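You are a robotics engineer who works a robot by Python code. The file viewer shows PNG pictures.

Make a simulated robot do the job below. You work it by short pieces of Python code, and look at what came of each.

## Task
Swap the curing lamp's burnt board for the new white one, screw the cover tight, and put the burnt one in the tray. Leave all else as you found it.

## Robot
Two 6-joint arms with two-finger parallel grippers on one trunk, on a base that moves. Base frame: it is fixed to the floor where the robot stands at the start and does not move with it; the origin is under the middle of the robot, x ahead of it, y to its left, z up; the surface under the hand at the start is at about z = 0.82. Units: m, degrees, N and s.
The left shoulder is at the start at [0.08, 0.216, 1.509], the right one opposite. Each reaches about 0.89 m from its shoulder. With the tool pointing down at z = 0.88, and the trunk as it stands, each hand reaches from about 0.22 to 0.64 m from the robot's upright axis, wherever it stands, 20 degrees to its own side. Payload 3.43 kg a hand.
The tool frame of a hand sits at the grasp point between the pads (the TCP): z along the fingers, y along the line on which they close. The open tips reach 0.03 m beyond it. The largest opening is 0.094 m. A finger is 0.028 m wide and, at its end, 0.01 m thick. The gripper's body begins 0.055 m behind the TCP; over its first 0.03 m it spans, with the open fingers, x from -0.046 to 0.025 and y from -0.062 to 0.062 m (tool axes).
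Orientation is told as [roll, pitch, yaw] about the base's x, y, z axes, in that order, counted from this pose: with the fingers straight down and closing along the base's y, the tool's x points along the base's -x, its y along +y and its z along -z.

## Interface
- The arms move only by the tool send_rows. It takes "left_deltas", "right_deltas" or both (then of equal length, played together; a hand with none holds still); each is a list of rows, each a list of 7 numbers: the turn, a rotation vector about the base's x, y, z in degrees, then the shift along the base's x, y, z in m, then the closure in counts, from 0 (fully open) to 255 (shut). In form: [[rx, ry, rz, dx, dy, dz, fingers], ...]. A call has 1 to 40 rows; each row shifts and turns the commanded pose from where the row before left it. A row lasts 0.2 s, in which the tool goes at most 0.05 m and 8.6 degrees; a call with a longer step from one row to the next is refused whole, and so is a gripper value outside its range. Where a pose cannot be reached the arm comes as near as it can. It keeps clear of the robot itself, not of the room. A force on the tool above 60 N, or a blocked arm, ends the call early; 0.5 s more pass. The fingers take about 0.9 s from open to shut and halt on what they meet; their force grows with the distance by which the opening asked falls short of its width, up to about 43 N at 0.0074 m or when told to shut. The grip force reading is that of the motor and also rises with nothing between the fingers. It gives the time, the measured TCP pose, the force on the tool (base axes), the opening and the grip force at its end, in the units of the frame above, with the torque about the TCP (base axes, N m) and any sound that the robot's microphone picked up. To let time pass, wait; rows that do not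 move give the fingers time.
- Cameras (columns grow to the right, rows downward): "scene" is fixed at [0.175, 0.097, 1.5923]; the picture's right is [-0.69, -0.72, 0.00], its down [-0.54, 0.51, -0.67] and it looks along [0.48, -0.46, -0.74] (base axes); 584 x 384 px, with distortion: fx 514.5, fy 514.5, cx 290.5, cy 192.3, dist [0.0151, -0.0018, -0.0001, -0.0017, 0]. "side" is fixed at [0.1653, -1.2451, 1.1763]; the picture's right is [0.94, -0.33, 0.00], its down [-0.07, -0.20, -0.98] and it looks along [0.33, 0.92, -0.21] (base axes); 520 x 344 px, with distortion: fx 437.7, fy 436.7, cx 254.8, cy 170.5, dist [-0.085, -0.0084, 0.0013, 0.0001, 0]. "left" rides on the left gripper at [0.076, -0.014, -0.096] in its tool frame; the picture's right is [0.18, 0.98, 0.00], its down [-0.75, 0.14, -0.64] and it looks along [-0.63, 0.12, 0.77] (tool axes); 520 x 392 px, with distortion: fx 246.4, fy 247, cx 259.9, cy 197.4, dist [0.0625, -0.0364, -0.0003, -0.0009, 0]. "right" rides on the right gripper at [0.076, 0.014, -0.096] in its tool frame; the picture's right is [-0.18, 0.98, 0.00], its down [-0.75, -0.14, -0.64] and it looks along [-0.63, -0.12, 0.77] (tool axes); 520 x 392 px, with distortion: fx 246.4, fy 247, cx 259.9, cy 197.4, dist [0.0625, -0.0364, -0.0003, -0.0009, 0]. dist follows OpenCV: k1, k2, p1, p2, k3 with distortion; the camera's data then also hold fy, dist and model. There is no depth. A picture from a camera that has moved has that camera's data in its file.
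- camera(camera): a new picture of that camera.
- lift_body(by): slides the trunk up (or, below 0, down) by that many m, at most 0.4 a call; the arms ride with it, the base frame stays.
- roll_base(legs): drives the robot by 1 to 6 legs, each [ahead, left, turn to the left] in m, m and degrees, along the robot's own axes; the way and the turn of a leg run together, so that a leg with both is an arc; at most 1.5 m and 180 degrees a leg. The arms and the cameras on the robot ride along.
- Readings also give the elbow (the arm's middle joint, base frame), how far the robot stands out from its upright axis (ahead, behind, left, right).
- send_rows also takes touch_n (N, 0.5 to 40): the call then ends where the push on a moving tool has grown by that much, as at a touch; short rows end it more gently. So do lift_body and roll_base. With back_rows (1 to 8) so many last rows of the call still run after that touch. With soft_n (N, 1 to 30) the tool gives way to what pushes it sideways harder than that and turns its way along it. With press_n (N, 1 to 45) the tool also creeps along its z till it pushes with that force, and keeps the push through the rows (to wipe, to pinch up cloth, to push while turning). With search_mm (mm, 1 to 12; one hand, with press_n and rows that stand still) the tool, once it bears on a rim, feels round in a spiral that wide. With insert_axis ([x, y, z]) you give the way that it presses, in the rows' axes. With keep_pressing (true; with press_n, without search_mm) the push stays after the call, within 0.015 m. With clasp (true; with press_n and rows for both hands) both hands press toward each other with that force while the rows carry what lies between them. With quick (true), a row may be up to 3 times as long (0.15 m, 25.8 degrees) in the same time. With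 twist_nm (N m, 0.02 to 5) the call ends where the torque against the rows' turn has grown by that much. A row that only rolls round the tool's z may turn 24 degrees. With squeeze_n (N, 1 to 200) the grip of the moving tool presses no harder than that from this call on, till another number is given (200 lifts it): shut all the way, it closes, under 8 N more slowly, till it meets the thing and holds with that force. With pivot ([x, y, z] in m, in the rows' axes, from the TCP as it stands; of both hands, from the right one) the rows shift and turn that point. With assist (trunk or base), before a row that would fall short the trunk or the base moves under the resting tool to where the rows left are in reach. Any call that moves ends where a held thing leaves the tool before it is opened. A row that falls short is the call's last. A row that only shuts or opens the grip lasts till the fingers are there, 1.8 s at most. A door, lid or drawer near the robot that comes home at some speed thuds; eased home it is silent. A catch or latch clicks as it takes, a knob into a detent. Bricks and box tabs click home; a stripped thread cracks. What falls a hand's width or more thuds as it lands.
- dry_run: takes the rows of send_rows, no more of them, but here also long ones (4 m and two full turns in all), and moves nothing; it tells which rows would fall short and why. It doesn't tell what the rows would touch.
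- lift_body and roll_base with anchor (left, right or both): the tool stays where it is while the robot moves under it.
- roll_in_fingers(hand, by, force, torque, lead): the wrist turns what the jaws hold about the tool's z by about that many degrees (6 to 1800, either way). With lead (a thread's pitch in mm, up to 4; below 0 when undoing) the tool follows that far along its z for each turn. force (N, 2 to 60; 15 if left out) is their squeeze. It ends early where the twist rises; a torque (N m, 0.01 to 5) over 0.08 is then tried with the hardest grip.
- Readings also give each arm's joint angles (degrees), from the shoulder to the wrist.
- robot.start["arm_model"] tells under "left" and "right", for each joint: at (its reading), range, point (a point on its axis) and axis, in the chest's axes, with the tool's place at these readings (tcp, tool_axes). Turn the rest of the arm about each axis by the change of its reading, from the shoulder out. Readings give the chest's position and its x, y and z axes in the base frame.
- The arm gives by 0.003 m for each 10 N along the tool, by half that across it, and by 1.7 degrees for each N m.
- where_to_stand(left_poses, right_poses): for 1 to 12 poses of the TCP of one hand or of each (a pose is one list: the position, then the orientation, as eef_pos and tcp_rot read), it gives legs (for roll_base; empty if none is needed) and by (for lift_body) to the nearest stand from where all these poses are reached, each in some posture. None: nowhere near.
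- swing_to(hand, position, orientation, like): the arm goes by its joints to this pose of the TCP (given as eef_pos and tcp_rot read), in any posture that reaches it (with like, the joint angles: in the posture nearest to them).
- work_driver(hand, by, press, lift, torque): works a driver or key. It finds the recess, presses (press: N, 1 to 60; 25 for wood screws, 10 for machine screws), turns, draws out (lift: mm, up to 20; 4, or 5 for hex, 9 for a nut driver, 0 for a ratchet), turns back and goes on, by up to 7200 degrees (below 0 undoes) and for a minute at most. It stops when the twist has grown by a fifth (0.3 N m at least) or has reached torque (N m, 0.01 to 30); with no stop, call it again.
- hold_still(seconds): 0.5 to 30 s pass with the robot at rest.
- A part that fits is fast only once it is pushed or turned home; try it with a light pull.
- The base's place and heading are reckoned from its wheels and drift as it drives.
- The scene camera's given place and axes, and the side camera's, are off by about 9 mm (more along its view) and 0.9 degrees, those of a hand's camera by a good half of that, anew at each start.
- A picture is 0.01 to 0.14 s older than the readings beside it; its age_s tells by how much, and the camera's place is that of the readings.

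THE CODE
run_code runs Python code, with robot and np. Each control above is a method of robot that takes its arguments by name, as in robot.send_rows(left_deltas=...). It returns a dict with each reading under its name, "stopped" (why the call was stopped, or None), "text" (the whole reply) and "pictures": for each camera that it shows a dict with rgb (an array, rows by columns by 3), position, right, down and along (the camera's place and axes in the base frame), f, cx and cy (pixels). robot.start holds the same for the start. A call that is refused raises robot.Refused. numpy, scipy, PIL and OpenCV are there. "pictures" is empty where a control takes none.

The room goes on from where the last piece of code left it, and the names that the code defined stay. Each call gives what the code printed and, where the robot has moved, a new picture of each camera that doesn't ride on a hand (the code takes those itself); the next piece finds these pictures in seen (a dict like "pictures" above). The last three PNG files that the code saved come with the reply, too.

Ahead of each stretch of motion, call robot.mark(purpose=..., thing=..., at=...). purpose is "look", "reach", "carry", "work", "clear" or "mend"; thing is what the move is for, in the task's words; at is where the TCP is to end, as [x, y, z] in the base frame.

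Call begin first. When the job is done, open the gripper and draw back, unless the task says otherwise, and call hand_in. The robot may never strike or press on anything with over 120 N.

Request:
begin()

```text
The code runs in /workdir/runs/start0.
t: 0.0
left_eef_pos: [0.5308, -0.0065, 1.094]
left_tcp_rot: [0.0, 0.0, 0.0]
left_force: [0.0, -0.5, -0.2]
left_torque: [-0.01, 0.01, 0.05]
left_width: 0.0939
left_gripper_force: 0.1
left_joint angles: [-26.2, 27.1, 0.0, 87.0, 0.0, -114.1, 26.2]
left_elbow: [0.2576, 0.1251, 1.203]
right_eef_pos: [0.4591, -0.3865, 1.0416]
right_tcp_rot: [0.0, -0.1, 0.1]
right_force: [1.2, -0.2, 0.3]
right_torque: [-0.03, 0.04, 0.01]
right_width: 0.094
right_gripper_force: 0.0
right_joint angles: [24.3, 11.4, 0.0, 100.8, 0.0, -112.1, -24.3]
right_elbow: [0.179, -0.2592, 1.1621]
trunk travel left (down, up): [-0.84, 0.0]
robot x, y, heading: [0.0004, 0.0027, 0.0]
stands out: [0.584, 0.332, 0.309, 0.449]
chest position: [0.0008, -0.0003, 1.5082]
chest axes: [[1.0, 0.0, -0.0002], [0.0, 1.0, 0.0001], [0.0002, -0.0001, 1.0]]
at 0 s; pictures: scene, side
```

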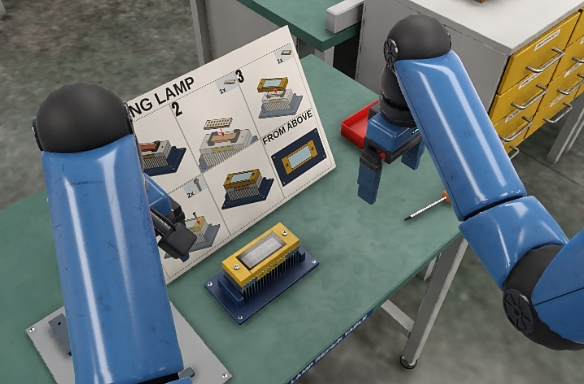

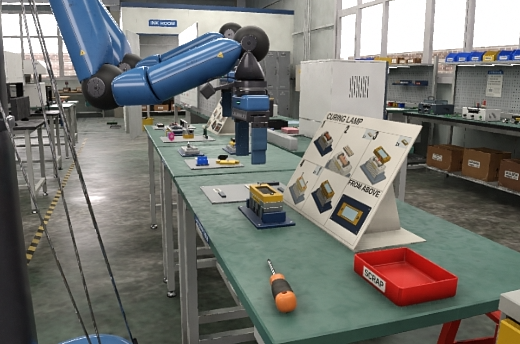

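```python
from PIL import Image
import cv2
def save(p,name,s=2,crop=None):
    im=Image.fromarray(np.asarray(p['rgb']).astype(np.uint8))
    if crop: im=im.crop(crop)
    im=im.resize((int(im.width*s),int(im.height*s)),Image.LANCZOS)
    im.save(name)
print(robot.start.keys())
print(robot.start['arm_model'])
L=robot.camera(camera='left'); R=robot.camera(camera='right')
print(L.keys()); print(L['text'])
pl=L['pictures']['left']; pr=R['pictures']['right']
print({k:v for k,v in pl.items() if k!='rgb'})
print({k:v for k,v in pr.items() if k!='rgb'})
save(pl,'l.png'); save(pr,'r.png')
S=robot.camera(camera='scene'); ps=S['pictures']['scene']
save(ps,'s.png',3,(110,10,350,340))
```

```text
dict_keys(['stopped', 'text', 't', 'left_eef_pos', 'left_tcp_rot', 'left_force', 'left_torque', 'left_width', 'left_gripper_force', 'left_joint angles', 'left_elbow', 'right_eef_pos', 'right_tcp_rot', 'right_force', 'right_torque', 'right_width', 'right_gripper_force', 'right_joint angles', 'right_elbow', 'trunk travel left (down, up)', 'robot x, y, heading', 'stands out', 'chest position', 'chest axes', 'pictures', 'arm_model'])
{'left': {'at': [-26.18, 27.14, 0.0, 87.0, 0.0, -114.14, 26.18], 'range': [[-107.0, 107.0], [-66.0, 124.0], [0.0, 0.0], [2.0, 147.0], [-164.0, 164.0], [-115.0, 115.0], [-172.0, 172.0]], 'point': [[0.0796, 0.2158, 0.1021], [0.0796, 0.2158, 0.0002], [0.1242, 0.1939, -0.0965], [0.2576, 0.1283, -0.3054], [0.3544, 0.0807, -0.2976], [0.5313, -0.0063, -0.2092], [0.5313, -0.0063, -0.2792]], 'axis': [[-0.0002, 0.0001, 1.0], [-0.4412, -0.8974, 0.0], [0.0, 0.0, 0.0], [-0.4412, -0.8974, 0.0], [-0.8188, 0.4025, -0.4092], [-0.4412, -0.8974, -0.0001], [-0.0003, 0.0001, 1.0]], 'slides': [False, False, False, False, False, False, False], 'tcp': [0.5313, -0.0063, -0.4142], 'tool_axes':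 [[-1.0, 0.0, -0.0003], [0.0, 1.0, -0.0001], [0.0003, -0.0001, -1.0]]}, 'right': {'at': [24.3, 11.36, 0.0, 100.78, 0.0, -112.15, -24.3], 'range': [[-107.0, 107.0], [-66.0, 124.0], [0.0, 0.0], [2.0, 147.0], [-164.0, 164.0], [-115.0, 115.0], [-172.0, 172.0]], 'point': [[0.0796, -0.2155, 0.1021], [0.0796, -0.2155, 0.0002], [0.0992, -0.2243, -0.1063], [0.1779, -0.2598, -0.3478], [0.2764, -0.3043, -0.3437], [0.4587, -0.3866, -0.2623], [0.4587, -0.3866, -0.3323]], 'axis': [[0.0002, -0.0001, -1.0], [-0.4114, -0.9114, 0.0], [0.0, 0.0, 0.0], [-0.4114, -0.9114, 0.0], [0.8441, -0.3811, 0.3771], [-0.4115, -0.9114, 0.0001], [0.0002, -0.0001, -1.0]], 'slides': [False, False, False, False, False, False, False], 'tcp': [0.4587, -0.3866, -0.4673], 'tool_axes': [[-1.0, 0.0, -0.0002], [0.0, 1.0, -0.0001], [0.0002, -0.0001, -1.0]]}}
dict_keys(['stopped', 'text', 'taken', 'pictures'])
taken
{'position': array([ 0.4568, -0.02  ,  1.1896]), 'right': array([-1.847e-01,  9.828e-01, -9.000e-04]), 'down': array([0.7537, 0.1422, 0.6416]), 'along': array([ 0.6307,  0.1179, -0.767 ]), 'f': 246.4, 'cx': 259.9, 'cy': 197.4, 'fy': 247.0, 'dist': array([ 0.0625, -0.0364, -0.0003, -0.0009,  0.    ]), 'model': 'radial', 'age_s': 0.045}
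{'position': array([ 0.3831, -0.3711,  1.1374]), 'right': array([0.1841, 0.9829, 0.    ]), 'down': array([ 0.7543, -0.1413,  0.6412]), 'along': array([ 0.6302, -0.1181, -0.7674]), 'f': 246.4, 'cx': 259.9, 'cy': 197.4, 'fy': 247.0, 'dist': array([ 0.0625, -0.0364, -0.0003, -0.0009,  0.    ]), 'model': 'radial', 'age_s': 0.033}
at 0 s; pictures: l.png, r.png, s.png
```

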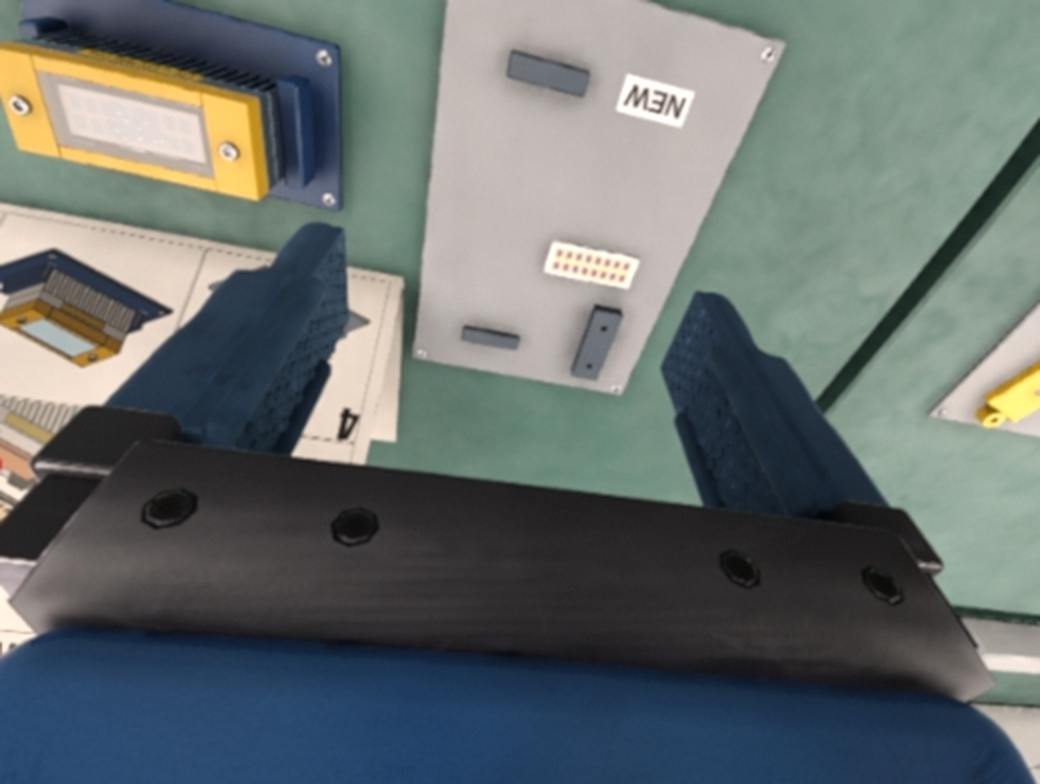

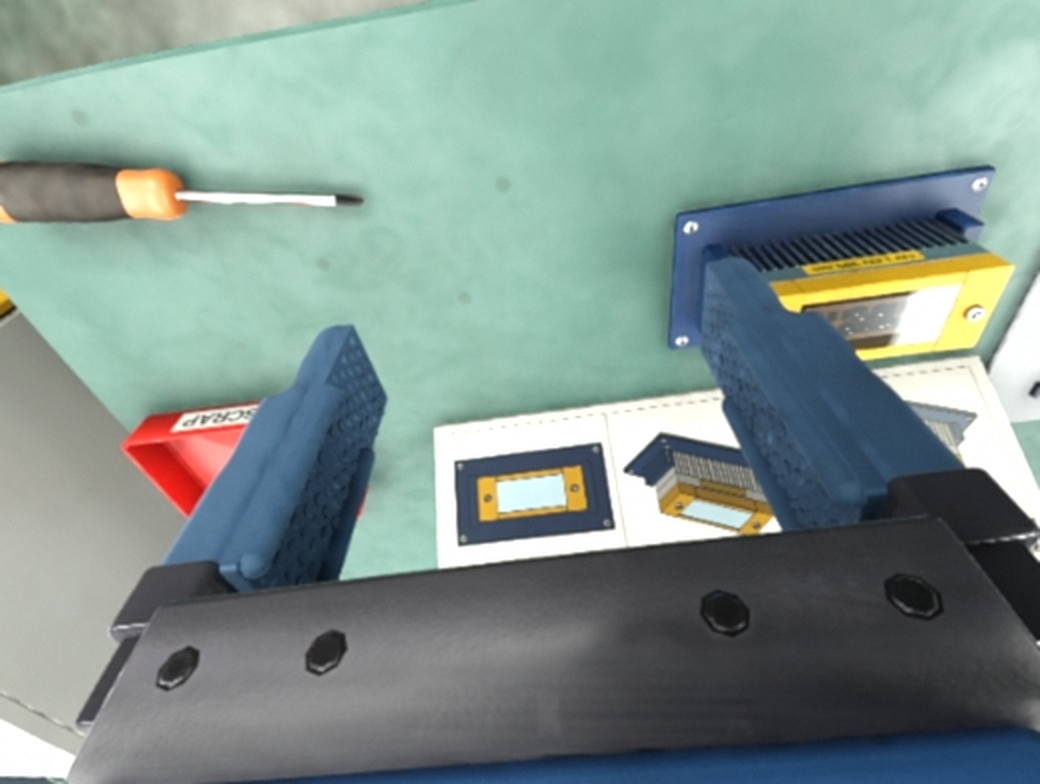

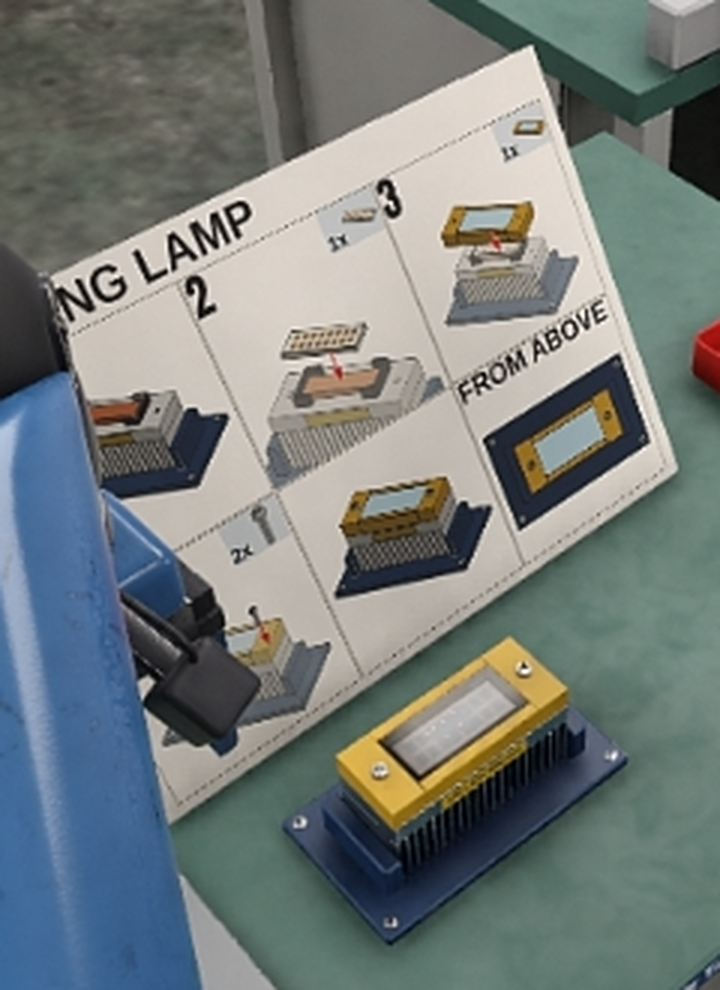

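```python
D=robot.camera(camera='side'); pd_=D['pictures']['side']
print({k:v for k,v in ps.items() if k!='rgb'})
print({k:v for k,v in pd_.items() if k!='rgb'})
def Kd(p):
    return np.array([[p['f'],0,p['cx']],[0,p.get('fy',p['f']),p['cy']],[0,0,1.]]), np.array(p.get('dist',[0]*5),float)
def Rc(p):
    M=np.array([p['right'],p['down'],p['along']],float).T
    U,_,V=np.linalg.svd(M); return U@V
def ray(p,u,v):
    K,d=Kd(p)
    q=cv2.undistortPointsIter(np.array([[[u,v]]],float),K,d,None,None,(3,50,1e-9))[0,0] if hasattr(cv2,'undistortPointsIter') else cv2.undistortPoints(np.array([[[u,v]]],float),K,d)[0,0]
    r=Rc(p)@np.array([q[0],q[1],1]); return np.array(p['position'],float), r/np.linalg.norm(r)
def onz(p,u,v,z):
    o,r=ray(p,u,v); return o+r*(z-o[2])/r[2]
def proj(p,P):
    K,d=Kd(p); P=np.atleast_2d(np.array(P,float))
    c=(P-np.array(p['position']))@Rc(p)
    return cv2.projectPoints(c,np.zeros(3),np.zeros(3),K,d)[0][:,0]
def tri(*obs):
    A=np.zeros((3,3));b=np.zeros(3);rs=[]
    for p,u,v in obs:
        o,r=ray(p,u,v);M=np.eye(3)-np.outer(r,r);A+=M;b+=M@o;rs.append((o,M))
    X=np.linalg.solve(A,b)
    return X,[round(float(np.linalg.norm(M@(X-o))),4) for o,M in rs]
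from PIL import ImageDraw
def zoom(p,name,crop,s=6,grid=10,pts=None):
    im=Image.fromarray(np.asarray(p['rgb']).astype(np.uint8)).crop(crop)
    im=im.resize((int(im.width*s),int(im.height*s)),Image.BICUBIC)
    dr=ImageDraw.Draw(im)
    if grid:
        for u in range((crop[0]//grid+1)*grid,crop[2],grid):
            x=(u-crop[0]+.5)*s; dr.line([x,0,x,6],fill=(255,0,0)); dr.text((x+2,6),str(u),fill=(255,0,0))
        for v in range((crop[1]//grid+1)*grid,crop[3],grid):
            y=(v-crop[1]+.5)*s; dr.line([0,y,6,y],fill=(255,0,0)); dr.text((8,y-5),str(v),fill=(255,0,0))
    if pts is not None:
        for u,v in pts:
            x=(u-crop[0]+.5)*s;y=(v-crop[1]+.5)*s
            dr.line([x-5,y,x+5,y],fill=(255,0,255));dr.line([x,y-5,x,y+5],fill=(255,0,255))
    im.save(name)
zoom(pd_,'a.png',(190,100,440,260),5,20)
zoom(pd_,'b.png',(240,230,480,330),5,20)
zoom(ps,'c.png',(195,210,330,330),8,10)
```

```text
{'position': array([0.175 , 0.097 , 1.5923]), 'right': array([-0.6913, -0.7226,  0.    ]), 'down': array([-0.5377,  0.5144, -0.6681]), 'along': array([ 0.4827, -0.4618, -0.7441]), 'f': 514.5, 'cx': 290.5, 'cy': 192.3, 'fy': 514.5, 'dist': array([ 0.0151, -0.0018, -0.0001, -0.0017,  0.    ]), 'model': 'radial', 'age_s': 0.071}
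{'position': array([ 0.1653, -1.2451,  1.1763]), 'right': array([ 0.9432, -0.3321,  0.    ]), 'down': array([-0.0687, -0.195 , -0.9784]), 'along': array([ 0.325 ,  0.9229, -0.2067]), 'f': 437.7, 'cx': 254.8, 'cy': 170.5, 'fy': 436.7, 'dist': array([-0.085 , -0.0084,  0.0013,  0.0001,  0.    ]), 'model': 'radial', 'age_s': 0.059}
at 0 s; pictures: a.png, b.png, c.png
```

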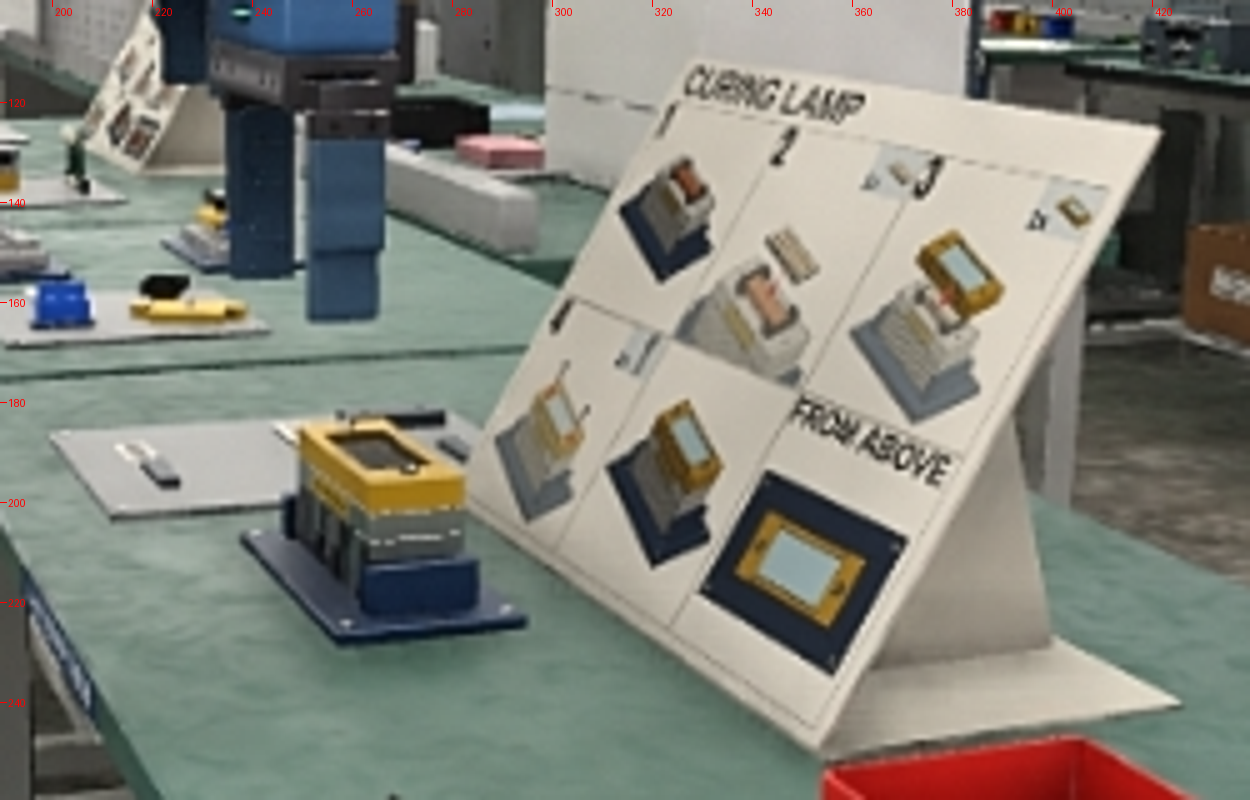

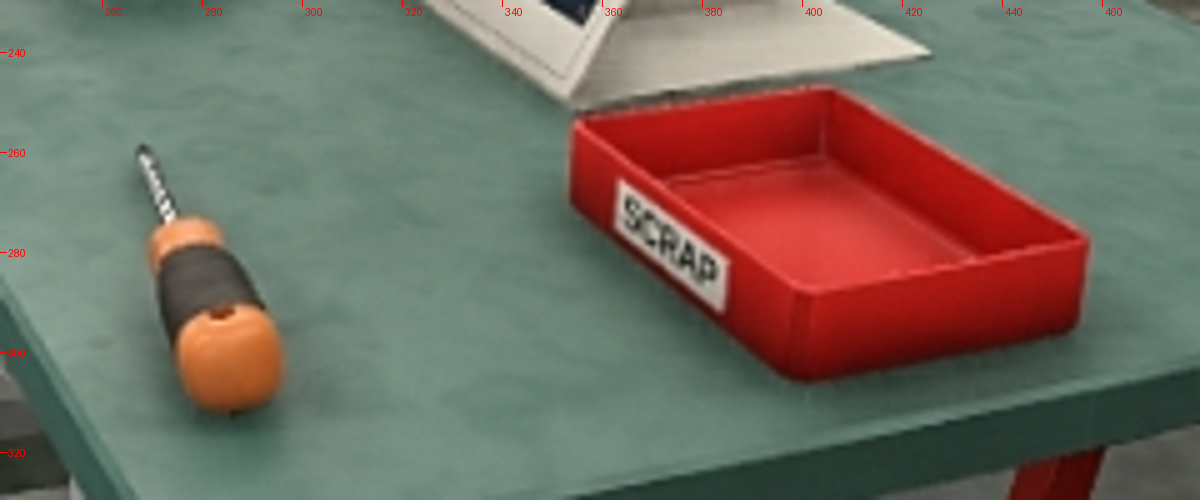

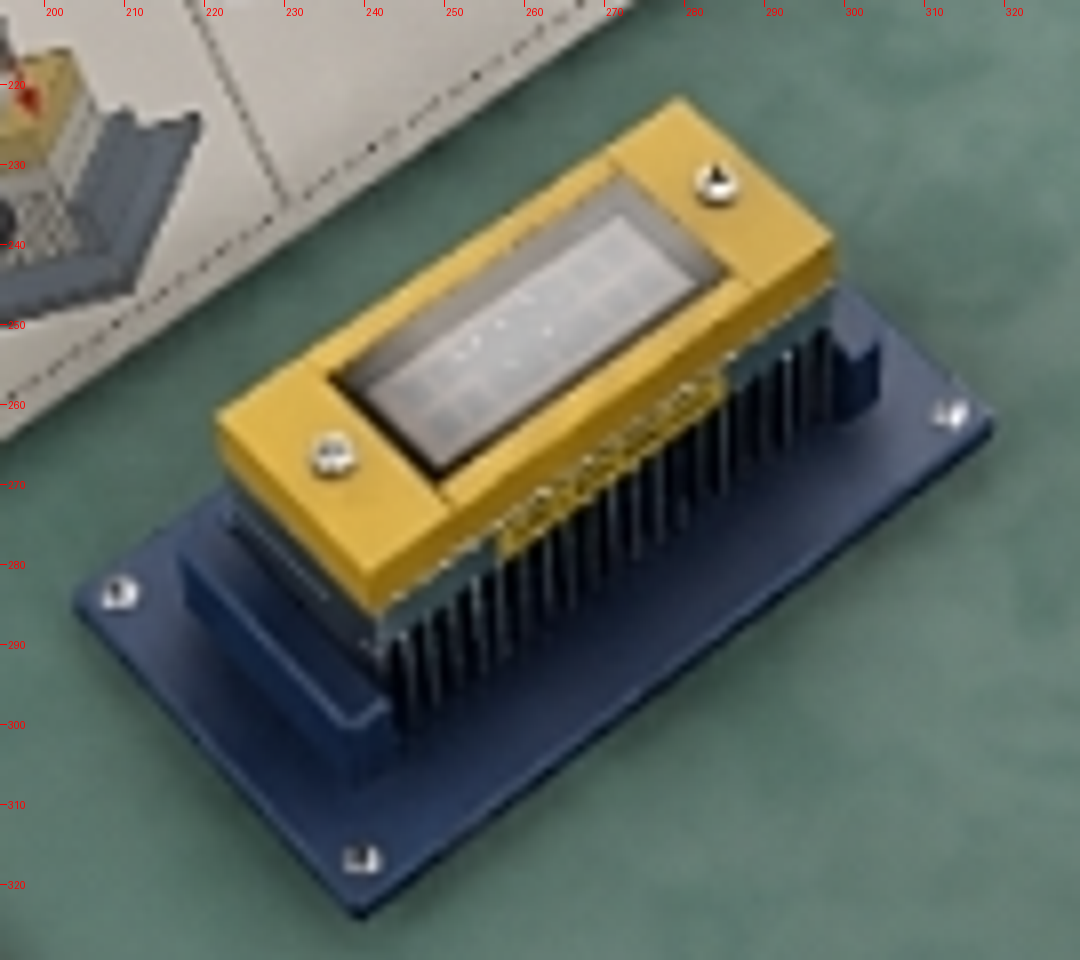

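```python
zoom(pl,'a.png',(0,0,180,120),7,10)
zoom(pl,'b.png',(200,0,400,205),5,10)
zoom(pr,'c.png',(325,70,520,190),6,10)
```

```text
at 0 s; pictures: a.png, b.png, c.png
```

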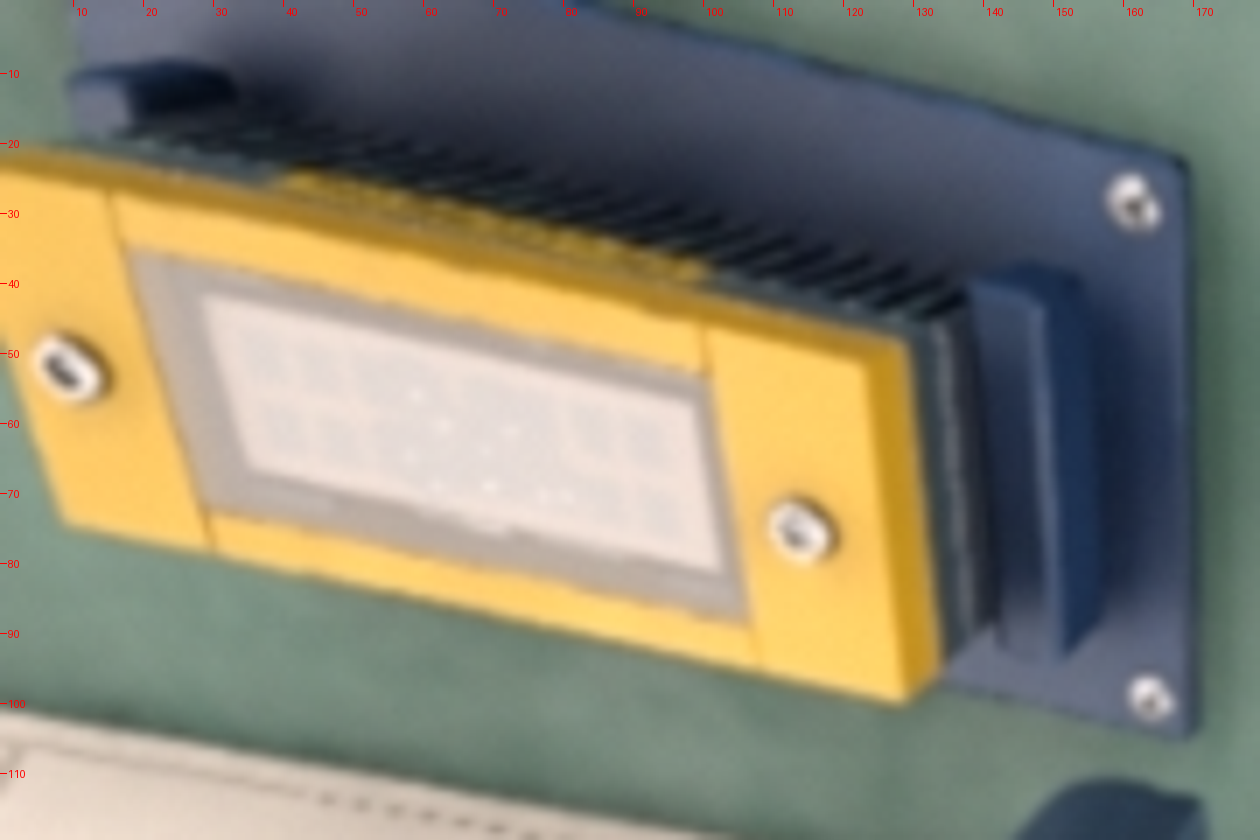

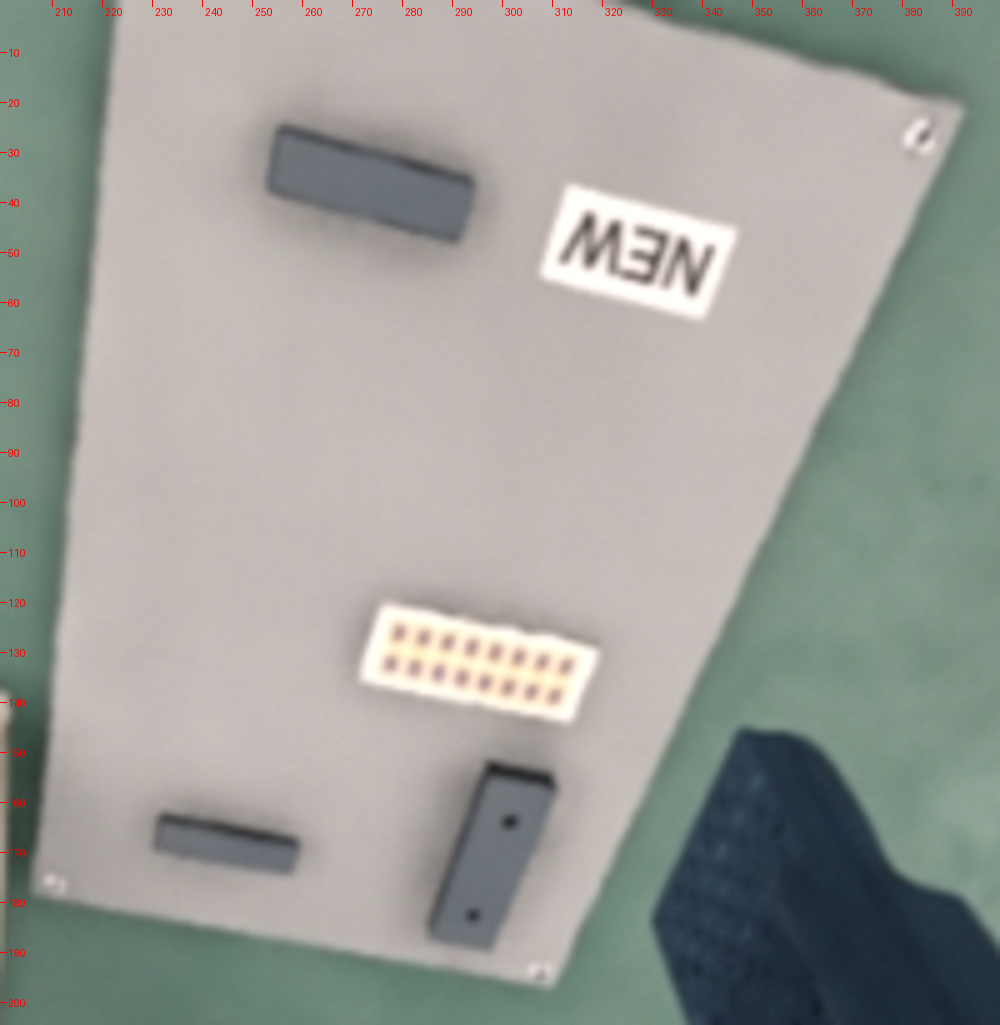

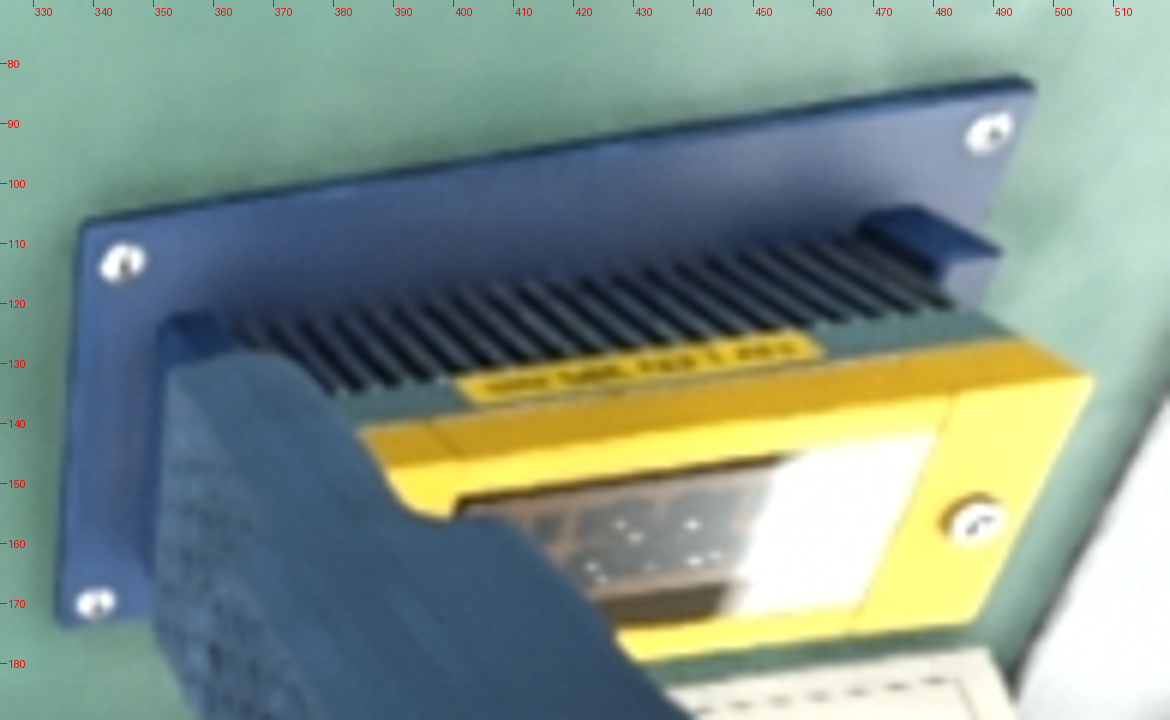

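```python
def zp(crop,s,x,y): return (crop[0]+x/s-.5, crop[1]+y/s-.5)
cs=(195,210);cl=(0,0);cr=(325,70)
print('screw L',tri((ps,*zp(cs,8,333,453)),(pl,*zp(cl,7,800,531)),(pr,*zp(cr,6,977,523))))
print('screw L lr',tri((pl,*zp(cl,7,800,531)),(pr,*zp(cr,6,977,523))))
print('screw R',tri((ps,*zp(cs,8,717,180)),(pl,*zp(cl,7,67,369))))
print('plate near L',tri((ps,*zp(cs,8,362,857)),(pl,*zp(cl,7,1134,203)),(pr,*zp(cr,6,990,133))))
print('plate near L lr',tri((pl,*zp(cl,7,1134,203)),(pr,*zp(cr,6,990,133))))
print('plate far L',tri((ps,*zp(cs,8,119,593)),(pl,*zp(cl,7,1150,698))))
print('plate near R',tri((ps,*zp(cs,8,951,413)),(pr,*zp(cr,6,122,263))))
print('cover near L',tri((ps,*zp(cs,8,368,575)),(pl,*zp(cl,7,864,362)),(pr,*zp(cr,6,1092,378))))
print('cover far L',tri((ps,*zp(cs,8,216,415)),(pl,*zp(cl,7,903,703)),(pr,*zp(cr,6,975,620))))
print('cover far R',tri((ps,*zp(cs,8,680,96)),(pl,*zp(cl,7,64,522))))
cb=(200,0)
for n,xy,z in [('board',(383,602),.83),('board',(600,649),.83),('board',(572,722),.83),('board',(359,680),.83),('hole1',(510,821),.835),('hole2',(473,915),.835),('bar1a',(275,160),.828),('bar1b',(465,215),.828),('bar2a',(157,835),.828),('bar2b',(294,861),.828),('pl',(963,104),.823),('pl',(553,987),.823),('pl',(33,893),.823)]:
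    print(n,onz(pl,*zp(cb,5,*xy),z).round(4))
zoom(pr,'a.png',(0,60,200,140),6,10)
zoom(ps,'b.png',(330,80,470,240),6,10)
```

```text
screw L (array([ 0.56205423, -0.15862435,  0.90450733]), [0.0044, 0.0057, 0.0019])
screw L lr (array([ 0.55989127, -0.15950623,  0.90384605]), [0.0036, 0.0036])
screw R (array([ 0.55153612, -0.24940042,  0.91852219]), [0.0044, 0.0044])
plate near L (array([ 0.52177354, -0.12650906,  0.83674036]), [0.0044, 0.0058, 0.0024])
plate near L lr (array([ 0.51973376, -0.12755523,  0.8360208 ]), [0.0038, 0.0038])
plate far L (array([ 0.57087489, -0.10810354,  0.90421326]), [0.0001, 0.0001])
plate near R (array([ 0.51958618, -0.28946217,  0.83433506]), [0.0009, 0.0009])
cover near L (array([ 0.53775779, -0.1468223 ,  0.90119796]), [0.0041, 0.0056, 0.0022])
cover far L (array([ 0.58683282, -0.14867295,  0.90162146]), [0.0044, 0.0058, 0.0018])
cover far R (array([ 0.57548616, -0.26182832,  0.91361697]), [0.0045, 0.0045])
board [0.5994 0.0312 0.83  ]
board [0.6018 0.1002 0.83  ]
board [0.6268 0.0998 0.83  ]
board [0.6251 0.0295 0.83  ]
hole1 [0.6631 0.0896 0.835 ]
hole2 [0.7031 0.0881 0.835 ]
bar1a [ 0.499  -0.0189  0.828 ]
bar1b [0.5013 0.0293 0.828 ]
bar2a [ 0.6952 -0.0265  0.828 ]
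bar2b [0.6969 0.0219 0.828 ]
pl [0.459  0.1408 0.823 ]
pl [0.739  0.1314 0.823 ]
pl [ 0.7316 -0.068   0.823 ]
at 0 s; pictures: a.png, b.png
```

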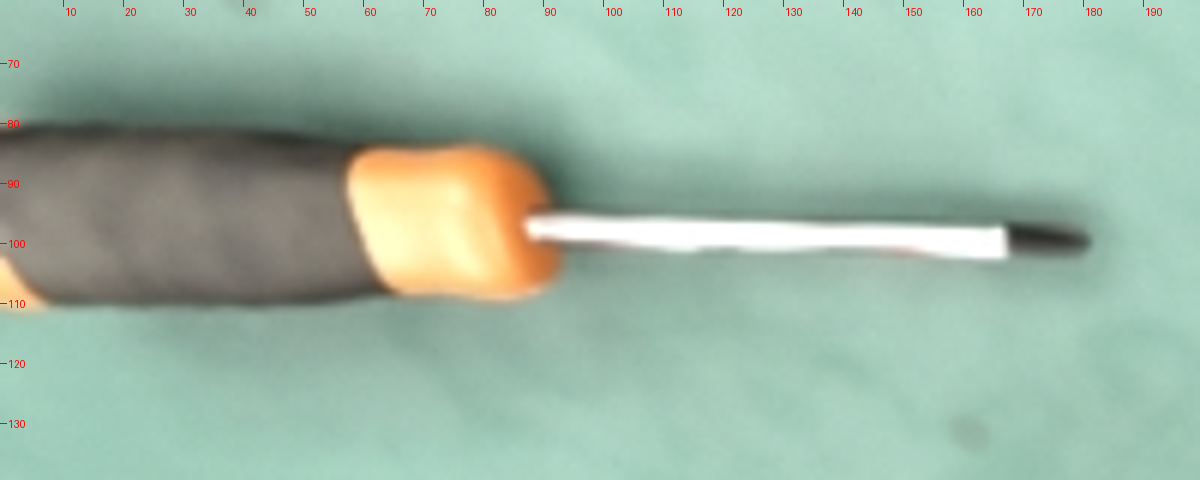

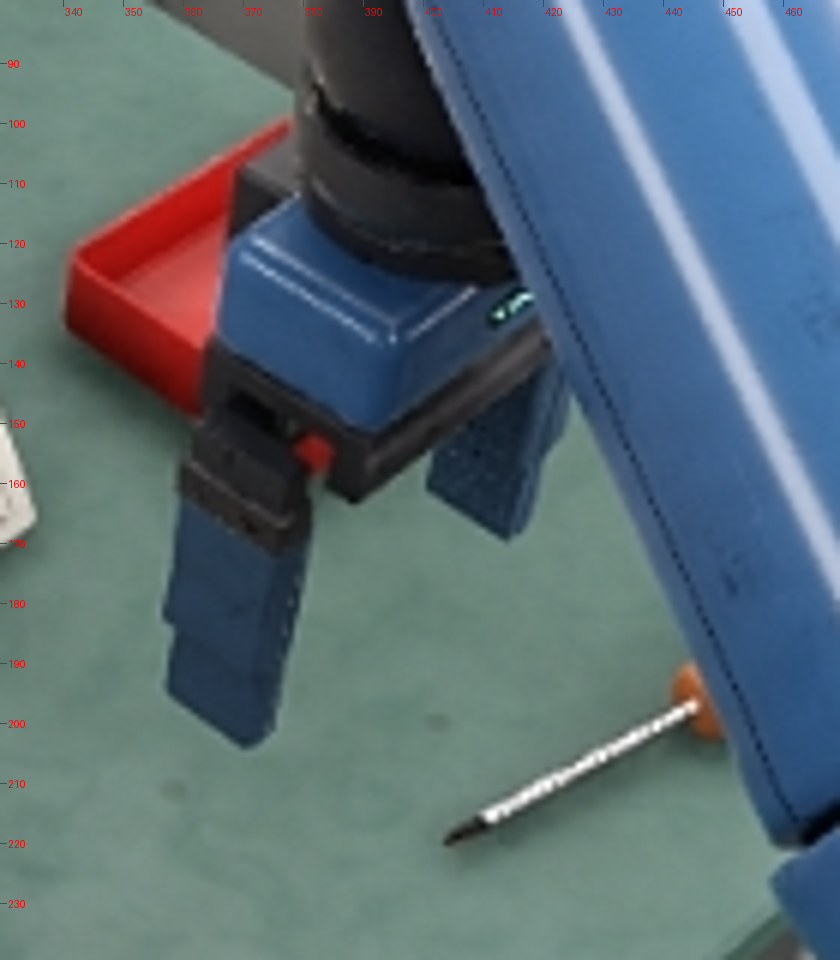

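```python
ca=(0,60);cb2=(330,80);cd=(240,230)
print('tip',tri((pr,*zp(ca,6,1090,241)),(ps,*zp(cb2,6,445,843)),(pd_,*zp(cd,5,142,147))))
print('tip rs',tri((pr,*zp(ca,6,1090,241)),(ps,*zp(cb2,6,445,843))))
print('tip rd',tri((pr,*zp(ca,6,1090,241)),(pd_,*zp(cd,5,142,147))))
print('root',tri((pr,*zp(ca,6,527,227)),(ps,*zp(cb2,6,697,706))))
for z in (.83,.835,.84):
  print(z,'tip',onz(pr,*zp(ca,6,1090,241),z).round(4),'root',onz(pr,*zp(ca,6,527,227),z).round(4),'h',onz(pr,*zp(ca,6,100,123),z).round(4),onz(pr,*zp(ca,6,100,307),z).round(4),'end',onz(pd_,*zp(cd,5,232,366),z).round(4), 'tip side',onz(pd_,*zp(cd,5,142,147),z).round(4))
print('spot1',tri((pr,251,92),(ps,*zp(cb2,6,175,790))),tri((pr,232,148.5),(ps,*zp(cb2,6,175,790))),tri((pr,*zp(ca,6,970,432)),(ps,*zp(cb2,6,438,722))))
for xy in [(572,205),(800,382),(1078,328)]: print('tray bottom',onz(pd_,*zp(cd,5,*xy),.82).round(3))
print('tray corner',tri((pd_,*zp(cd,5,573,120)),(ps,*zp(cb2,6,70,252))))
for xy in [(573,120),(803,292),(1088,238),(830,88)]: print('tray top',onz(pd_,*zp(cd,5,*xy),.852).round(3))
for xy in [(0,280),(140,495),(570,495),(1195,358)]: print('table',onz(pd_,*zp(cd,5,*xy),.82).round(3))
for uv in [(0,47),(225,0),(10,157),(60,220)]: print('table r',onz(pr,*uv,.82).round(3))
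print('card',tri((ps,289,25),(pd_,421.5,124.5)),tri((ps,335.5,166),(pd_,353,251)))
print('card left', onz(pl,201.5,138,.822))
```

```text
tip (array([ 0.46678785, -0.48444876,  0.82527584]), [0.0017, 0.0045, 0.0062])
tip rs (array([ 0.46883953, -0.48376244,  0.82875772]), [0.0014, 0.0014])
tip rd (array([ 0.46475011, -0.48447497,  0.82417363]), [0.0039, 0.0039])
root (array([ 0.44645443, -0.58876743,  0.83182735]), [0.002, 0.002])
0.83 tip [ 0.4671 -0.4836  0.83  ] root [ 0.4455 -0.5918  0.83  ] h [ 0.413  -0.6598  0.83  ] [ 0.4441 -0.6875  0.83  ] end [ 0.4201 -0.6694  0.83  ] tip side [ 0.4552 -0.499   0.83  ]
0.835 tip [ 0.4657 -0.4818  0.835 ] root [ 0.4445 -0.5882  0.835 ] h [ 0.4126 -0.6551  0.835 ] [ 0.4431 -0.6823  0.835 ] end [ 0.4164 -0.6777  0.835 ] tip side [ 0.451  -0.5097  0.835 ]
0.84 tip [ 0.4644 -0.48    0.84  ] root [ 0.4434 -0.5846  0.84  ] h [ 0.4121 -0.6504  0.84  ] [ 0.4421 -0.6772  0.84  ] end [ 0.4127 -0.686   0.84  ] tip side [ 0.4468 -0.5205  0.84  ]
spot1 (array([ 0.47678552, -0.38448356,  0.90972833]), [0.0268, 0.0268]) (array([ 0.54592056, -0.44193744,  0.82299595]), [0.0007, 0.0007]) (array([ 0.50701571, -0.53152909,  0.81745753]), [0.0012, 0.0012])
tray bottom [ 0.597 -0.584  0.82 ]
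tray bottom [ 0.595 -0.727  0.82 ]
tray bottom [ 0.706 -0.732  0.82 ]
tray corner (array([ 0.66262113, -0.54149245,  0.86294905]), [0.0478, 0.0478])
tray top [ 0.599 -0.578  0.852]
tray top [ 0.593 -0.726  0.852]
tray top [ 0.708 -0.73   0.852]
tray top [ 0.712 -0.586  0.852]
table [ 0.375 -0.57   0.82 ]
table [ 0.372 -0.714  0.82 ]
table [ 0.49  -0.757  0.82 ]
table [ 0.727 -0.763  0.82 ]
table r [ 0.38  -0.661  0.82 ]
table r [ 0.387 -0.407  0.82 ]
table r [ 0.503 -0.76   0.82 ]
table r [ 0.63  -0.777  0.82 ]
card (array([ 0.80323473, -0.50090479,  1.08589352]), [0.0032, 0.0032]) (array([ 0.65538519, -0.49678527,  0.82193566]), [0.0066, 0.0066])
card left [ 0.65426851 -0.07884669  0.822     ]
at 0 s; pictures: none, as the robot has not moved
```

```python
from scipy.spatial.transform import Rotation as Rot
from scipy.optimize import least_squares
AM=robot.start['arm_model']
R0=np.diag([-1.,1,-1])
def Rtool(rpy): return Rot.from_euler('xyz',rpy,degrees=True).as_matrix()@R0
def rpy_of(Rm): return Rot.from_matrix(Rm@R0).as_euler('xyz',degrees=True)
def fk(hand,q):
    m=AM[hand]; Rm=np.eye(3); t=np.zeros(3); pts=[]
    for i in range(7):
        a=np.array(m['axis'][i]); p=np.array(m['point'][i])
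        pts.append(Rm@p+t)
        if np.linalg.norm(a)<.5: continue
        Ri=Rot.from_rotvec(a/np.linalg.norm(a)*np.radians(q[i]-m['at'][i])).as_matrix()
        t=t+Rm@(p-Ri@p); Rm=Rm@Ri
    return Rm@np.array(m['tcp'])+t, Rm@np.array(m['tool_axes']).T, pts
idx=[0,1,3,4,5,6]
def ik(hand,P,Rm,chest,q0=None):
    m=AM[hand]; q0=np.array(m['at'] if q0 is None else q0,float)
    lo=np.array(m['range'])[idx,0]; hi=np.array(m['range'])[idx,1]
    def f(x):
        q=np.zeros(7); q[idx]=x; p,r,_=fk(hand,q)
        return np.r_[(p+chest-P)*1000, np.degrees(Rot.from_matrix(r@Rm.T).as_rotvec())*3]
    s=least_squares(f,np.clip(q0[idx],lo+.01,hi-.01),bounds=(lo,hi))
    q=np.zeros(7); q[idx]=s.x
    return q.round(1), round(float(np.linalg.norm(s.fun)),1)
for base in [(0,0),(0.0,-0.08),(0.05,-0.08)]:
  for h in (1.508,1.4,1.3):
    ch=np.array([*base,h]); print('--',ch)
    for hand,n,P,y in [('left','sL',(.56,-.16,1.09),0),('left','sR',(.56,-.26,1.09),0),('left','sRlow',(.56,-.26,1.06),0),('right','drv',(.44,-.61,.85),-101),('right','cover',(.56,-.21,.91),-90),('right','tray',(.64,-.63,.87),-90),('right','new',(.613,.065,.855),-90)]:
        print(n,*ik(hand,np.array(P),Rtool([0,0,y]),ch))
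print(robot.where_to_stand(left_poses=[[.56,-.16,1.1,0,0,0],[.56,-.26,1.1,0,0,0],[.56,-.26,1.06,0,0,0]],right_poses=[[.44,-.61,.85,0,0,-101],[.56,-.21,.91,0,0,-90],[.64,-.63,.87,0,0,-90],[.613,.065,.855,0,0,-90]]))
```

```text
-- [0.    0.    1.508]
sL [-38.   47.    0.   50.9   0.  -97.9  38. ] 0.0
sR [-44.7  66.3   0.   12.5   0.  -74.7  44.7] 16.5
sRlow [-44.7  63.7   0.   12.5   0.  -70.6  44.7] 23.2
drv [ 47.6  43.3   0.   12.5  -0.  -53.1  53.4] 12.4
cover [ -0.6  21.7   0.   62.3   0.  -84.   90.7] 0.0
tray [ 36.5  48.8   0.   12.5  -0.  -41.7  53.5] 104.1
new [-27.7  45.6   0.   12.5   0.  -47.7 117.7] 50.5
-- [0.  0.  1.4]
sL [ -38.    50.9    0.    63.     0.  -113.9   38. ] 0.0
sR [-44.7  75.3   0.   12.5   0.  -87.8  44.7] 0.1
sRlow [-44.7  72.8   0.   12.5   0.  -84.4  44.7] 3.5
drv [ 47.6  31.1   0.   55.7  -0.  -86.9  53.4] 0.0
cover [  -0.6   20.8    0.    83.1    0.  -103.9   90.7] 0.0
tray [ 36.5  57.1   0.   12.5  -0.  -56.2  53.5] 60.2
new [-27.7  54.5   0.   12.5   0.  -65.7 117.7] 5.6
-- [0.  0.  1.3]
sL [ -38.    64.8    0.    50.5    0.  -115.    38. ] 40.1
sR [ -44.7   75.5    0.    30.     0.  -105.5   44.7] 0.0
sRlow [ -44.7   73.5    0.    28.9    0.  -102.4   44.7] 0.0
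drv [  47.6   30.9    0.    74.1   -0.  -105.    53.4] 0.0
cover [  -0.6   22.7    0.    96.9    0.  -115.    90.7] 17.4
tray [ 36.5  65.4   0.   12.5  -0.  -70.   53.5] 32.6
new [-27.7  45.1   0.   49.5   0.  -94.7 117.7] 0.0
-- [ 0.    -0.08   1.508]
sL [ -31.6   37.2    0.    68.9    0.  -106.2   31.6] 0.0
sR [-39.5  50.4   0.   44.3   0.  -94.7  39.5] 0.0
sRlow [-39.5  51.3   0.   37.2   0.  -88.5  39.5] 0.0
drv [ 41.1  26.1   0.   43.7  -0.  -69.9  59.9] 0.0
cover [-10.1  23.2   0.   59.9   0.  -83.1 100.1] 0.0
tray [ 30.8  47.9   0.   12.5  -0.  -45.5  59.2] 74.8
new [-34.1  46.5   0.   12.5   0.  -44.1 124.1] 76.4
-- [ 0.   -0.08  1.4 ]
sL [ -31.6   40.9    0.    79.9    0.  -115.    31.6] 25.4
sR [ -39.5   53.4    0.    57.9    0.  -111.3   39.5] 0.0
sRlow [ -39.5   51.9    0.    55.4    0.  -107.3   39.5] 0.0
drv [ 41.1  20.    0.   73.5  -0.  -93.5  59.9] 0.0
cover [ -10.1   22.     0.    81.2    0.  -103.3  100.1] 0.0
tray [ 30.8  56.6   0.   12.5   0.  -61.8  59.2] 31.5
new [-34.1  55.2   0.   12.5   0.  -60.5 124.1] 31.0
-- [ 0.   -0.08  1.3 ]
sL [ -31.6   44.     0.    89.1    0.  -115.    31.6] 71.2
sR [ -39.5   66.2    0.    48.3    0.  -115.    39.5] 28.2
sRlow [ -39.5   60.     0.    56.2    0.  -115.    39.5] 17.4
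drv [  41.1   21.6    0.    89.1   -0.  -110.8   59.9] 0.0
cover [ -10.1   24.2    0.    94.8    0.  -115.   100.1] 15.2
tray [ 30.8  65.    0.   12.5   0.  -76.5  59.2] 4.2
new [-34.   63.6   0.   12.5   0.  -75.6 124.1] 2.1
-- [ 0.05  -0.08   1.508]
sL [ -34.5   30.     0.    81.5    0.  -111.5   34.5] 0.0
sR [ -42.6   41.3    0.    61.6    0.  -102.9   42.6] 0.0
sRlow [-42.6  40.8   0.   57.    0.  -97.9  42.6] 0.0
drv [ 45.4  17.6   0.   57.2  -0.  -74.8  55.6] 0.0
cover [-11.2  13.9   0.   73.7   0.  -87.6 101.2] 0.0
tray [ 33.3  46.9   0.   12.5  -0.  -49.4  56.8] 48.0
new [-36.7  45.6   0.   12.5   0.  -47.6 126.7] 50.7
-- [ 0.05 -0.08  1.4 ]
sL [ -34.5   31.3    0.    95.4    0.  -115.    34.5] 43.9
sR [ -42.6   45.7    0.    71.8    0.  -115.    42.6] 13.4
sRlow [ -42.6   44.4    0.    70.     0.  -114.4   42.6] 0.0
drv [ 45.4  13.7   0.   82.5  -0.  -96.3  55.6] 0.0
cover [ -11.2   14.1    0.    92.9    0.  -107.   101.2] 0.0
tray [ 33.3  55.9   0.   12.5   0.  -67.2  56.8] 5.1
new [-36.7  54.5   0.   12.5   0.  -65.6 126.7] 5.8
-- [ 0.05 -0.08  1.3 ]
sL [ -34.5   34.1    0.   105.7    0.  -115.    34.5] 88.5
sR [ -42.6   50.4    0.    77.7    0.  -115.    42.6] 59.8
sRlow [ -42.6   48.8    0.    76.1    0.  -115.    42.6] 46.8
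drv [  45.4   16.1    0.    97.5   -0.  -113.5   55.6] 0.0
cover [ -11.2   14.9    0.   107.7    0.  -115.   101.2] 27.1
tray [ 33.3  47.    0.   48.6  -0.  -95.7  56.8] 0.0
new [-36.7  45.2   0.   49.4   0.  -94.6 126.7] 0.0
{'stopped': None, 'text': 'legs: None\nby: None', 'legs': None, 'by': None, 'pictures': {}}
at 0 s; pictures: scene, side
```

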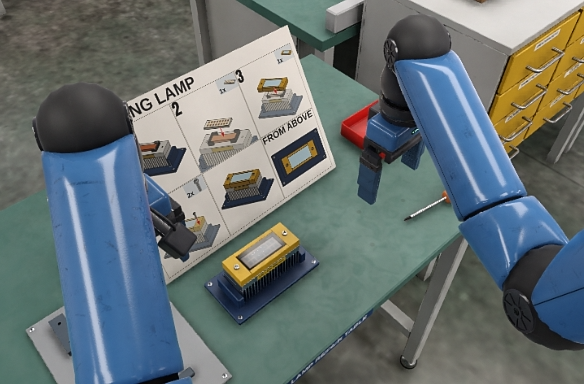

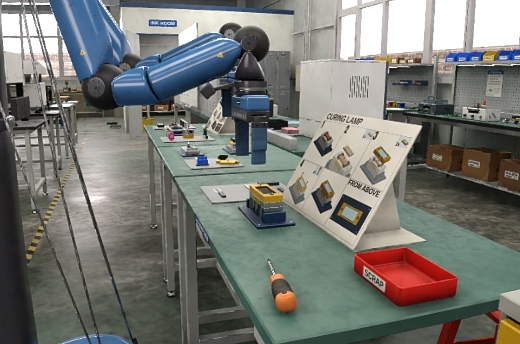

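```python
from scipy.spatial.transform import Slerp
ST=dict(robot.start)
def upd(r,show=True):
    for k,v in r.items():
        if k not in('pictures',): ST[k]=v
    if show: print(r['text'])
    return r
def brief(r,hands=('left','right')):
    print('t',r.get('t'),'stopped:',r['stopped'])
    for h in hands:
        print(h,*[f"{k}={r.get(h+'_'+k)}" for k in('eef_pos','tcp_rot','force','torque','width','gripper_force','joint angles')])
def pose(h): return np.array(ST[h+'_eef_pos'],float), Rtool(ST[h+'_tcp_rot'])
GR={'left':0,'right':0}
def cnt(w): return float(np.clip(255*(1-w/0.094),0,255))
def path(h,wps,n=None,v=0.04,w=7.5,rnd=0.03):
    # wps: list of (pos,Rm or None,grip or None); corners rounded, eased ends
    P,Rm=pose(h); Ps=[P];Rs=[Rm];Gs=[GR[h]]
    for p,r,g in wps:
        Ps.append(Ps[-1] if p is None else np.array(p,float)); Rs.append(Rs[-1] if r is None else r); Gs.append(Gs[-1] if g is None else g)
    c=[0]
    for i in range(1,len(Ps)):
        c.append(c[-1]+max(np.linalg.norm(Ps[i]-Ps[i-1])/v,np.degrees(Rot.from_matrix(Rs[i]@Rs[i-1].T).magnitude())/w,1e-3))
    c=np.array(c)
    need=int(np.ceil(c[-1]+ (1.4 if c[-1]>1.5 else 0.5)))
    if n is None: n=need
    wt=np.ones(n)
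    if n>=3: wt[0]=wt[-1]=.45
    if n>=6: wt[1]=wt[-2]=.85
    s=np.r_[0,np.cumsum(wt)]/wt.sum()*c[-1]; s[-1]=c[-1]
    Ps=np.array(Ps); pp=np.stack([np.interp(s,c,Ps[:,k]) for k in range(3)],1)
    if len(wps)>1 and n>3 and rnd:
        q=pp.copy(); q[2:-2]=.25*pp[1:-3]+.5*pp[2:-2]+.25*pp[3:-1]; pp=q
    rr=Slerp(c,Rot.from_matrix(Rs))(np.clip(s,0,c[-1])); gg=np.interp(s,c,Gs)
    rows=[[*np.degrees((rr[i+1]*rr[i].inv()).as_rotvec()),*(pp[i+1]-pp[i]),float(gg[i+1])] for i in range(n)]
    return [[float(x) for x in r] for r in rows]
def go(left=None,right=None,dry=False,v=0.04,w=7.5,tail=0,full=False,**kw):
    d={h:x for h,x in(('left',left),('right',right)) if x}
    n=max(len(path(h,x,v=v,w=w)) for h,x in d.items())
    a={h+'_deltas':path(h,x,n,v=v,w=w) for h,x in d.items()}
    for k in a: a[k]+= [[0,0,0,0,0,0,a[k][-1][6]]]*tail
    if dry: print(n,robot.dry_run(**a)['text']); return
    r=upd(robot.send_rows(**a,**kw),full)
    for h in d: GR[h]=a[h+'_deltas'][-1][6]
    if not full:
        brief(r,d.keys())
        for k in r:
            if 'sound' in k or 'heard' in k: print(k,r[k])
    return r
def grip(h,g,n=1,**kw):
    r=upd(robot.send_rows(**{h+'_deltas':[[0,0,0,0,0,0,g]]*n},**kw),False); GR[h]=g; brief(r); 
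    for k in r:
        if 'sound' in k or 'heard' in k: print(k,r[k])
    return r
def cam(c):
    p=robot.camera(camera=c)['pictures'][c]; p=dict(p); p['name']=c
    p['L']=pose('left'); p['R']=pose('right'); return p
robot.mark(purpose='reach',thing='screwdriver',at=[0.441,-0.61,0.853])
r=upd(robot.roll_base(legs=[[0.04,-0.06,0]]))
pl1=cam('left');pr1=cam('right');ps1=cam('scene');pd1=cam('side')
print(ps1['position'],pd1['position'])
save(pl1,'l.png');save(pr1,'r.png')
```

```text
t: 1.7
left_eef_pos: [0.5758, -0.0715, 1.0917]
left_tcp_rot: [0.2, 0.2, -0.1]
left_force: [-0.5, -0.1, -0.3]
left_torque: [0.03, 0.07, -0.02]
left_width: 0.0939
left_gripper_force: 0.1
left_joint angles: [-26.2, 27.2, 0.0, 86.9, 0.0, -114.1, 26.2]
left_elbow: [0.2968, 0.0677, 1.2028]
right_eef_pos: [0.5031, -0.451, 1.038]
right_tcp_rot: [0.1, 0.1, 0.0]
right_force: [0.1, -0.3, -1.2]
right_torque: [0.04, 0.03, 0.03]
right_width: 0.094
right_gripper_force: 0.1
right_joint angles: [24.3, 11.4, 0.0, 100.8, 0.0, -112.2, -24.3]
right_elbow: [0.2179, -0.3184, 1.1602]
trunk travel left (down, up): [-0.84, 0.0]
robot x, y, heading: [0.0398, -0.0602, -0.2]
stands out: [0.587, 0.373, 0.353, 0.453]
chest position: [0.0449, -0.0654, 1.5083]
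chest axes: [[1.0, 0.0001, -0.0029], [-0.0001, 1.0, 0.0039], [0.0029, -0.0039, 1.0]]
[0.175  0.097  1.5923] [ 0.1653 -1.2451  1.1763]
at 2 s; pictures: scene, side, l.png, r.png
```

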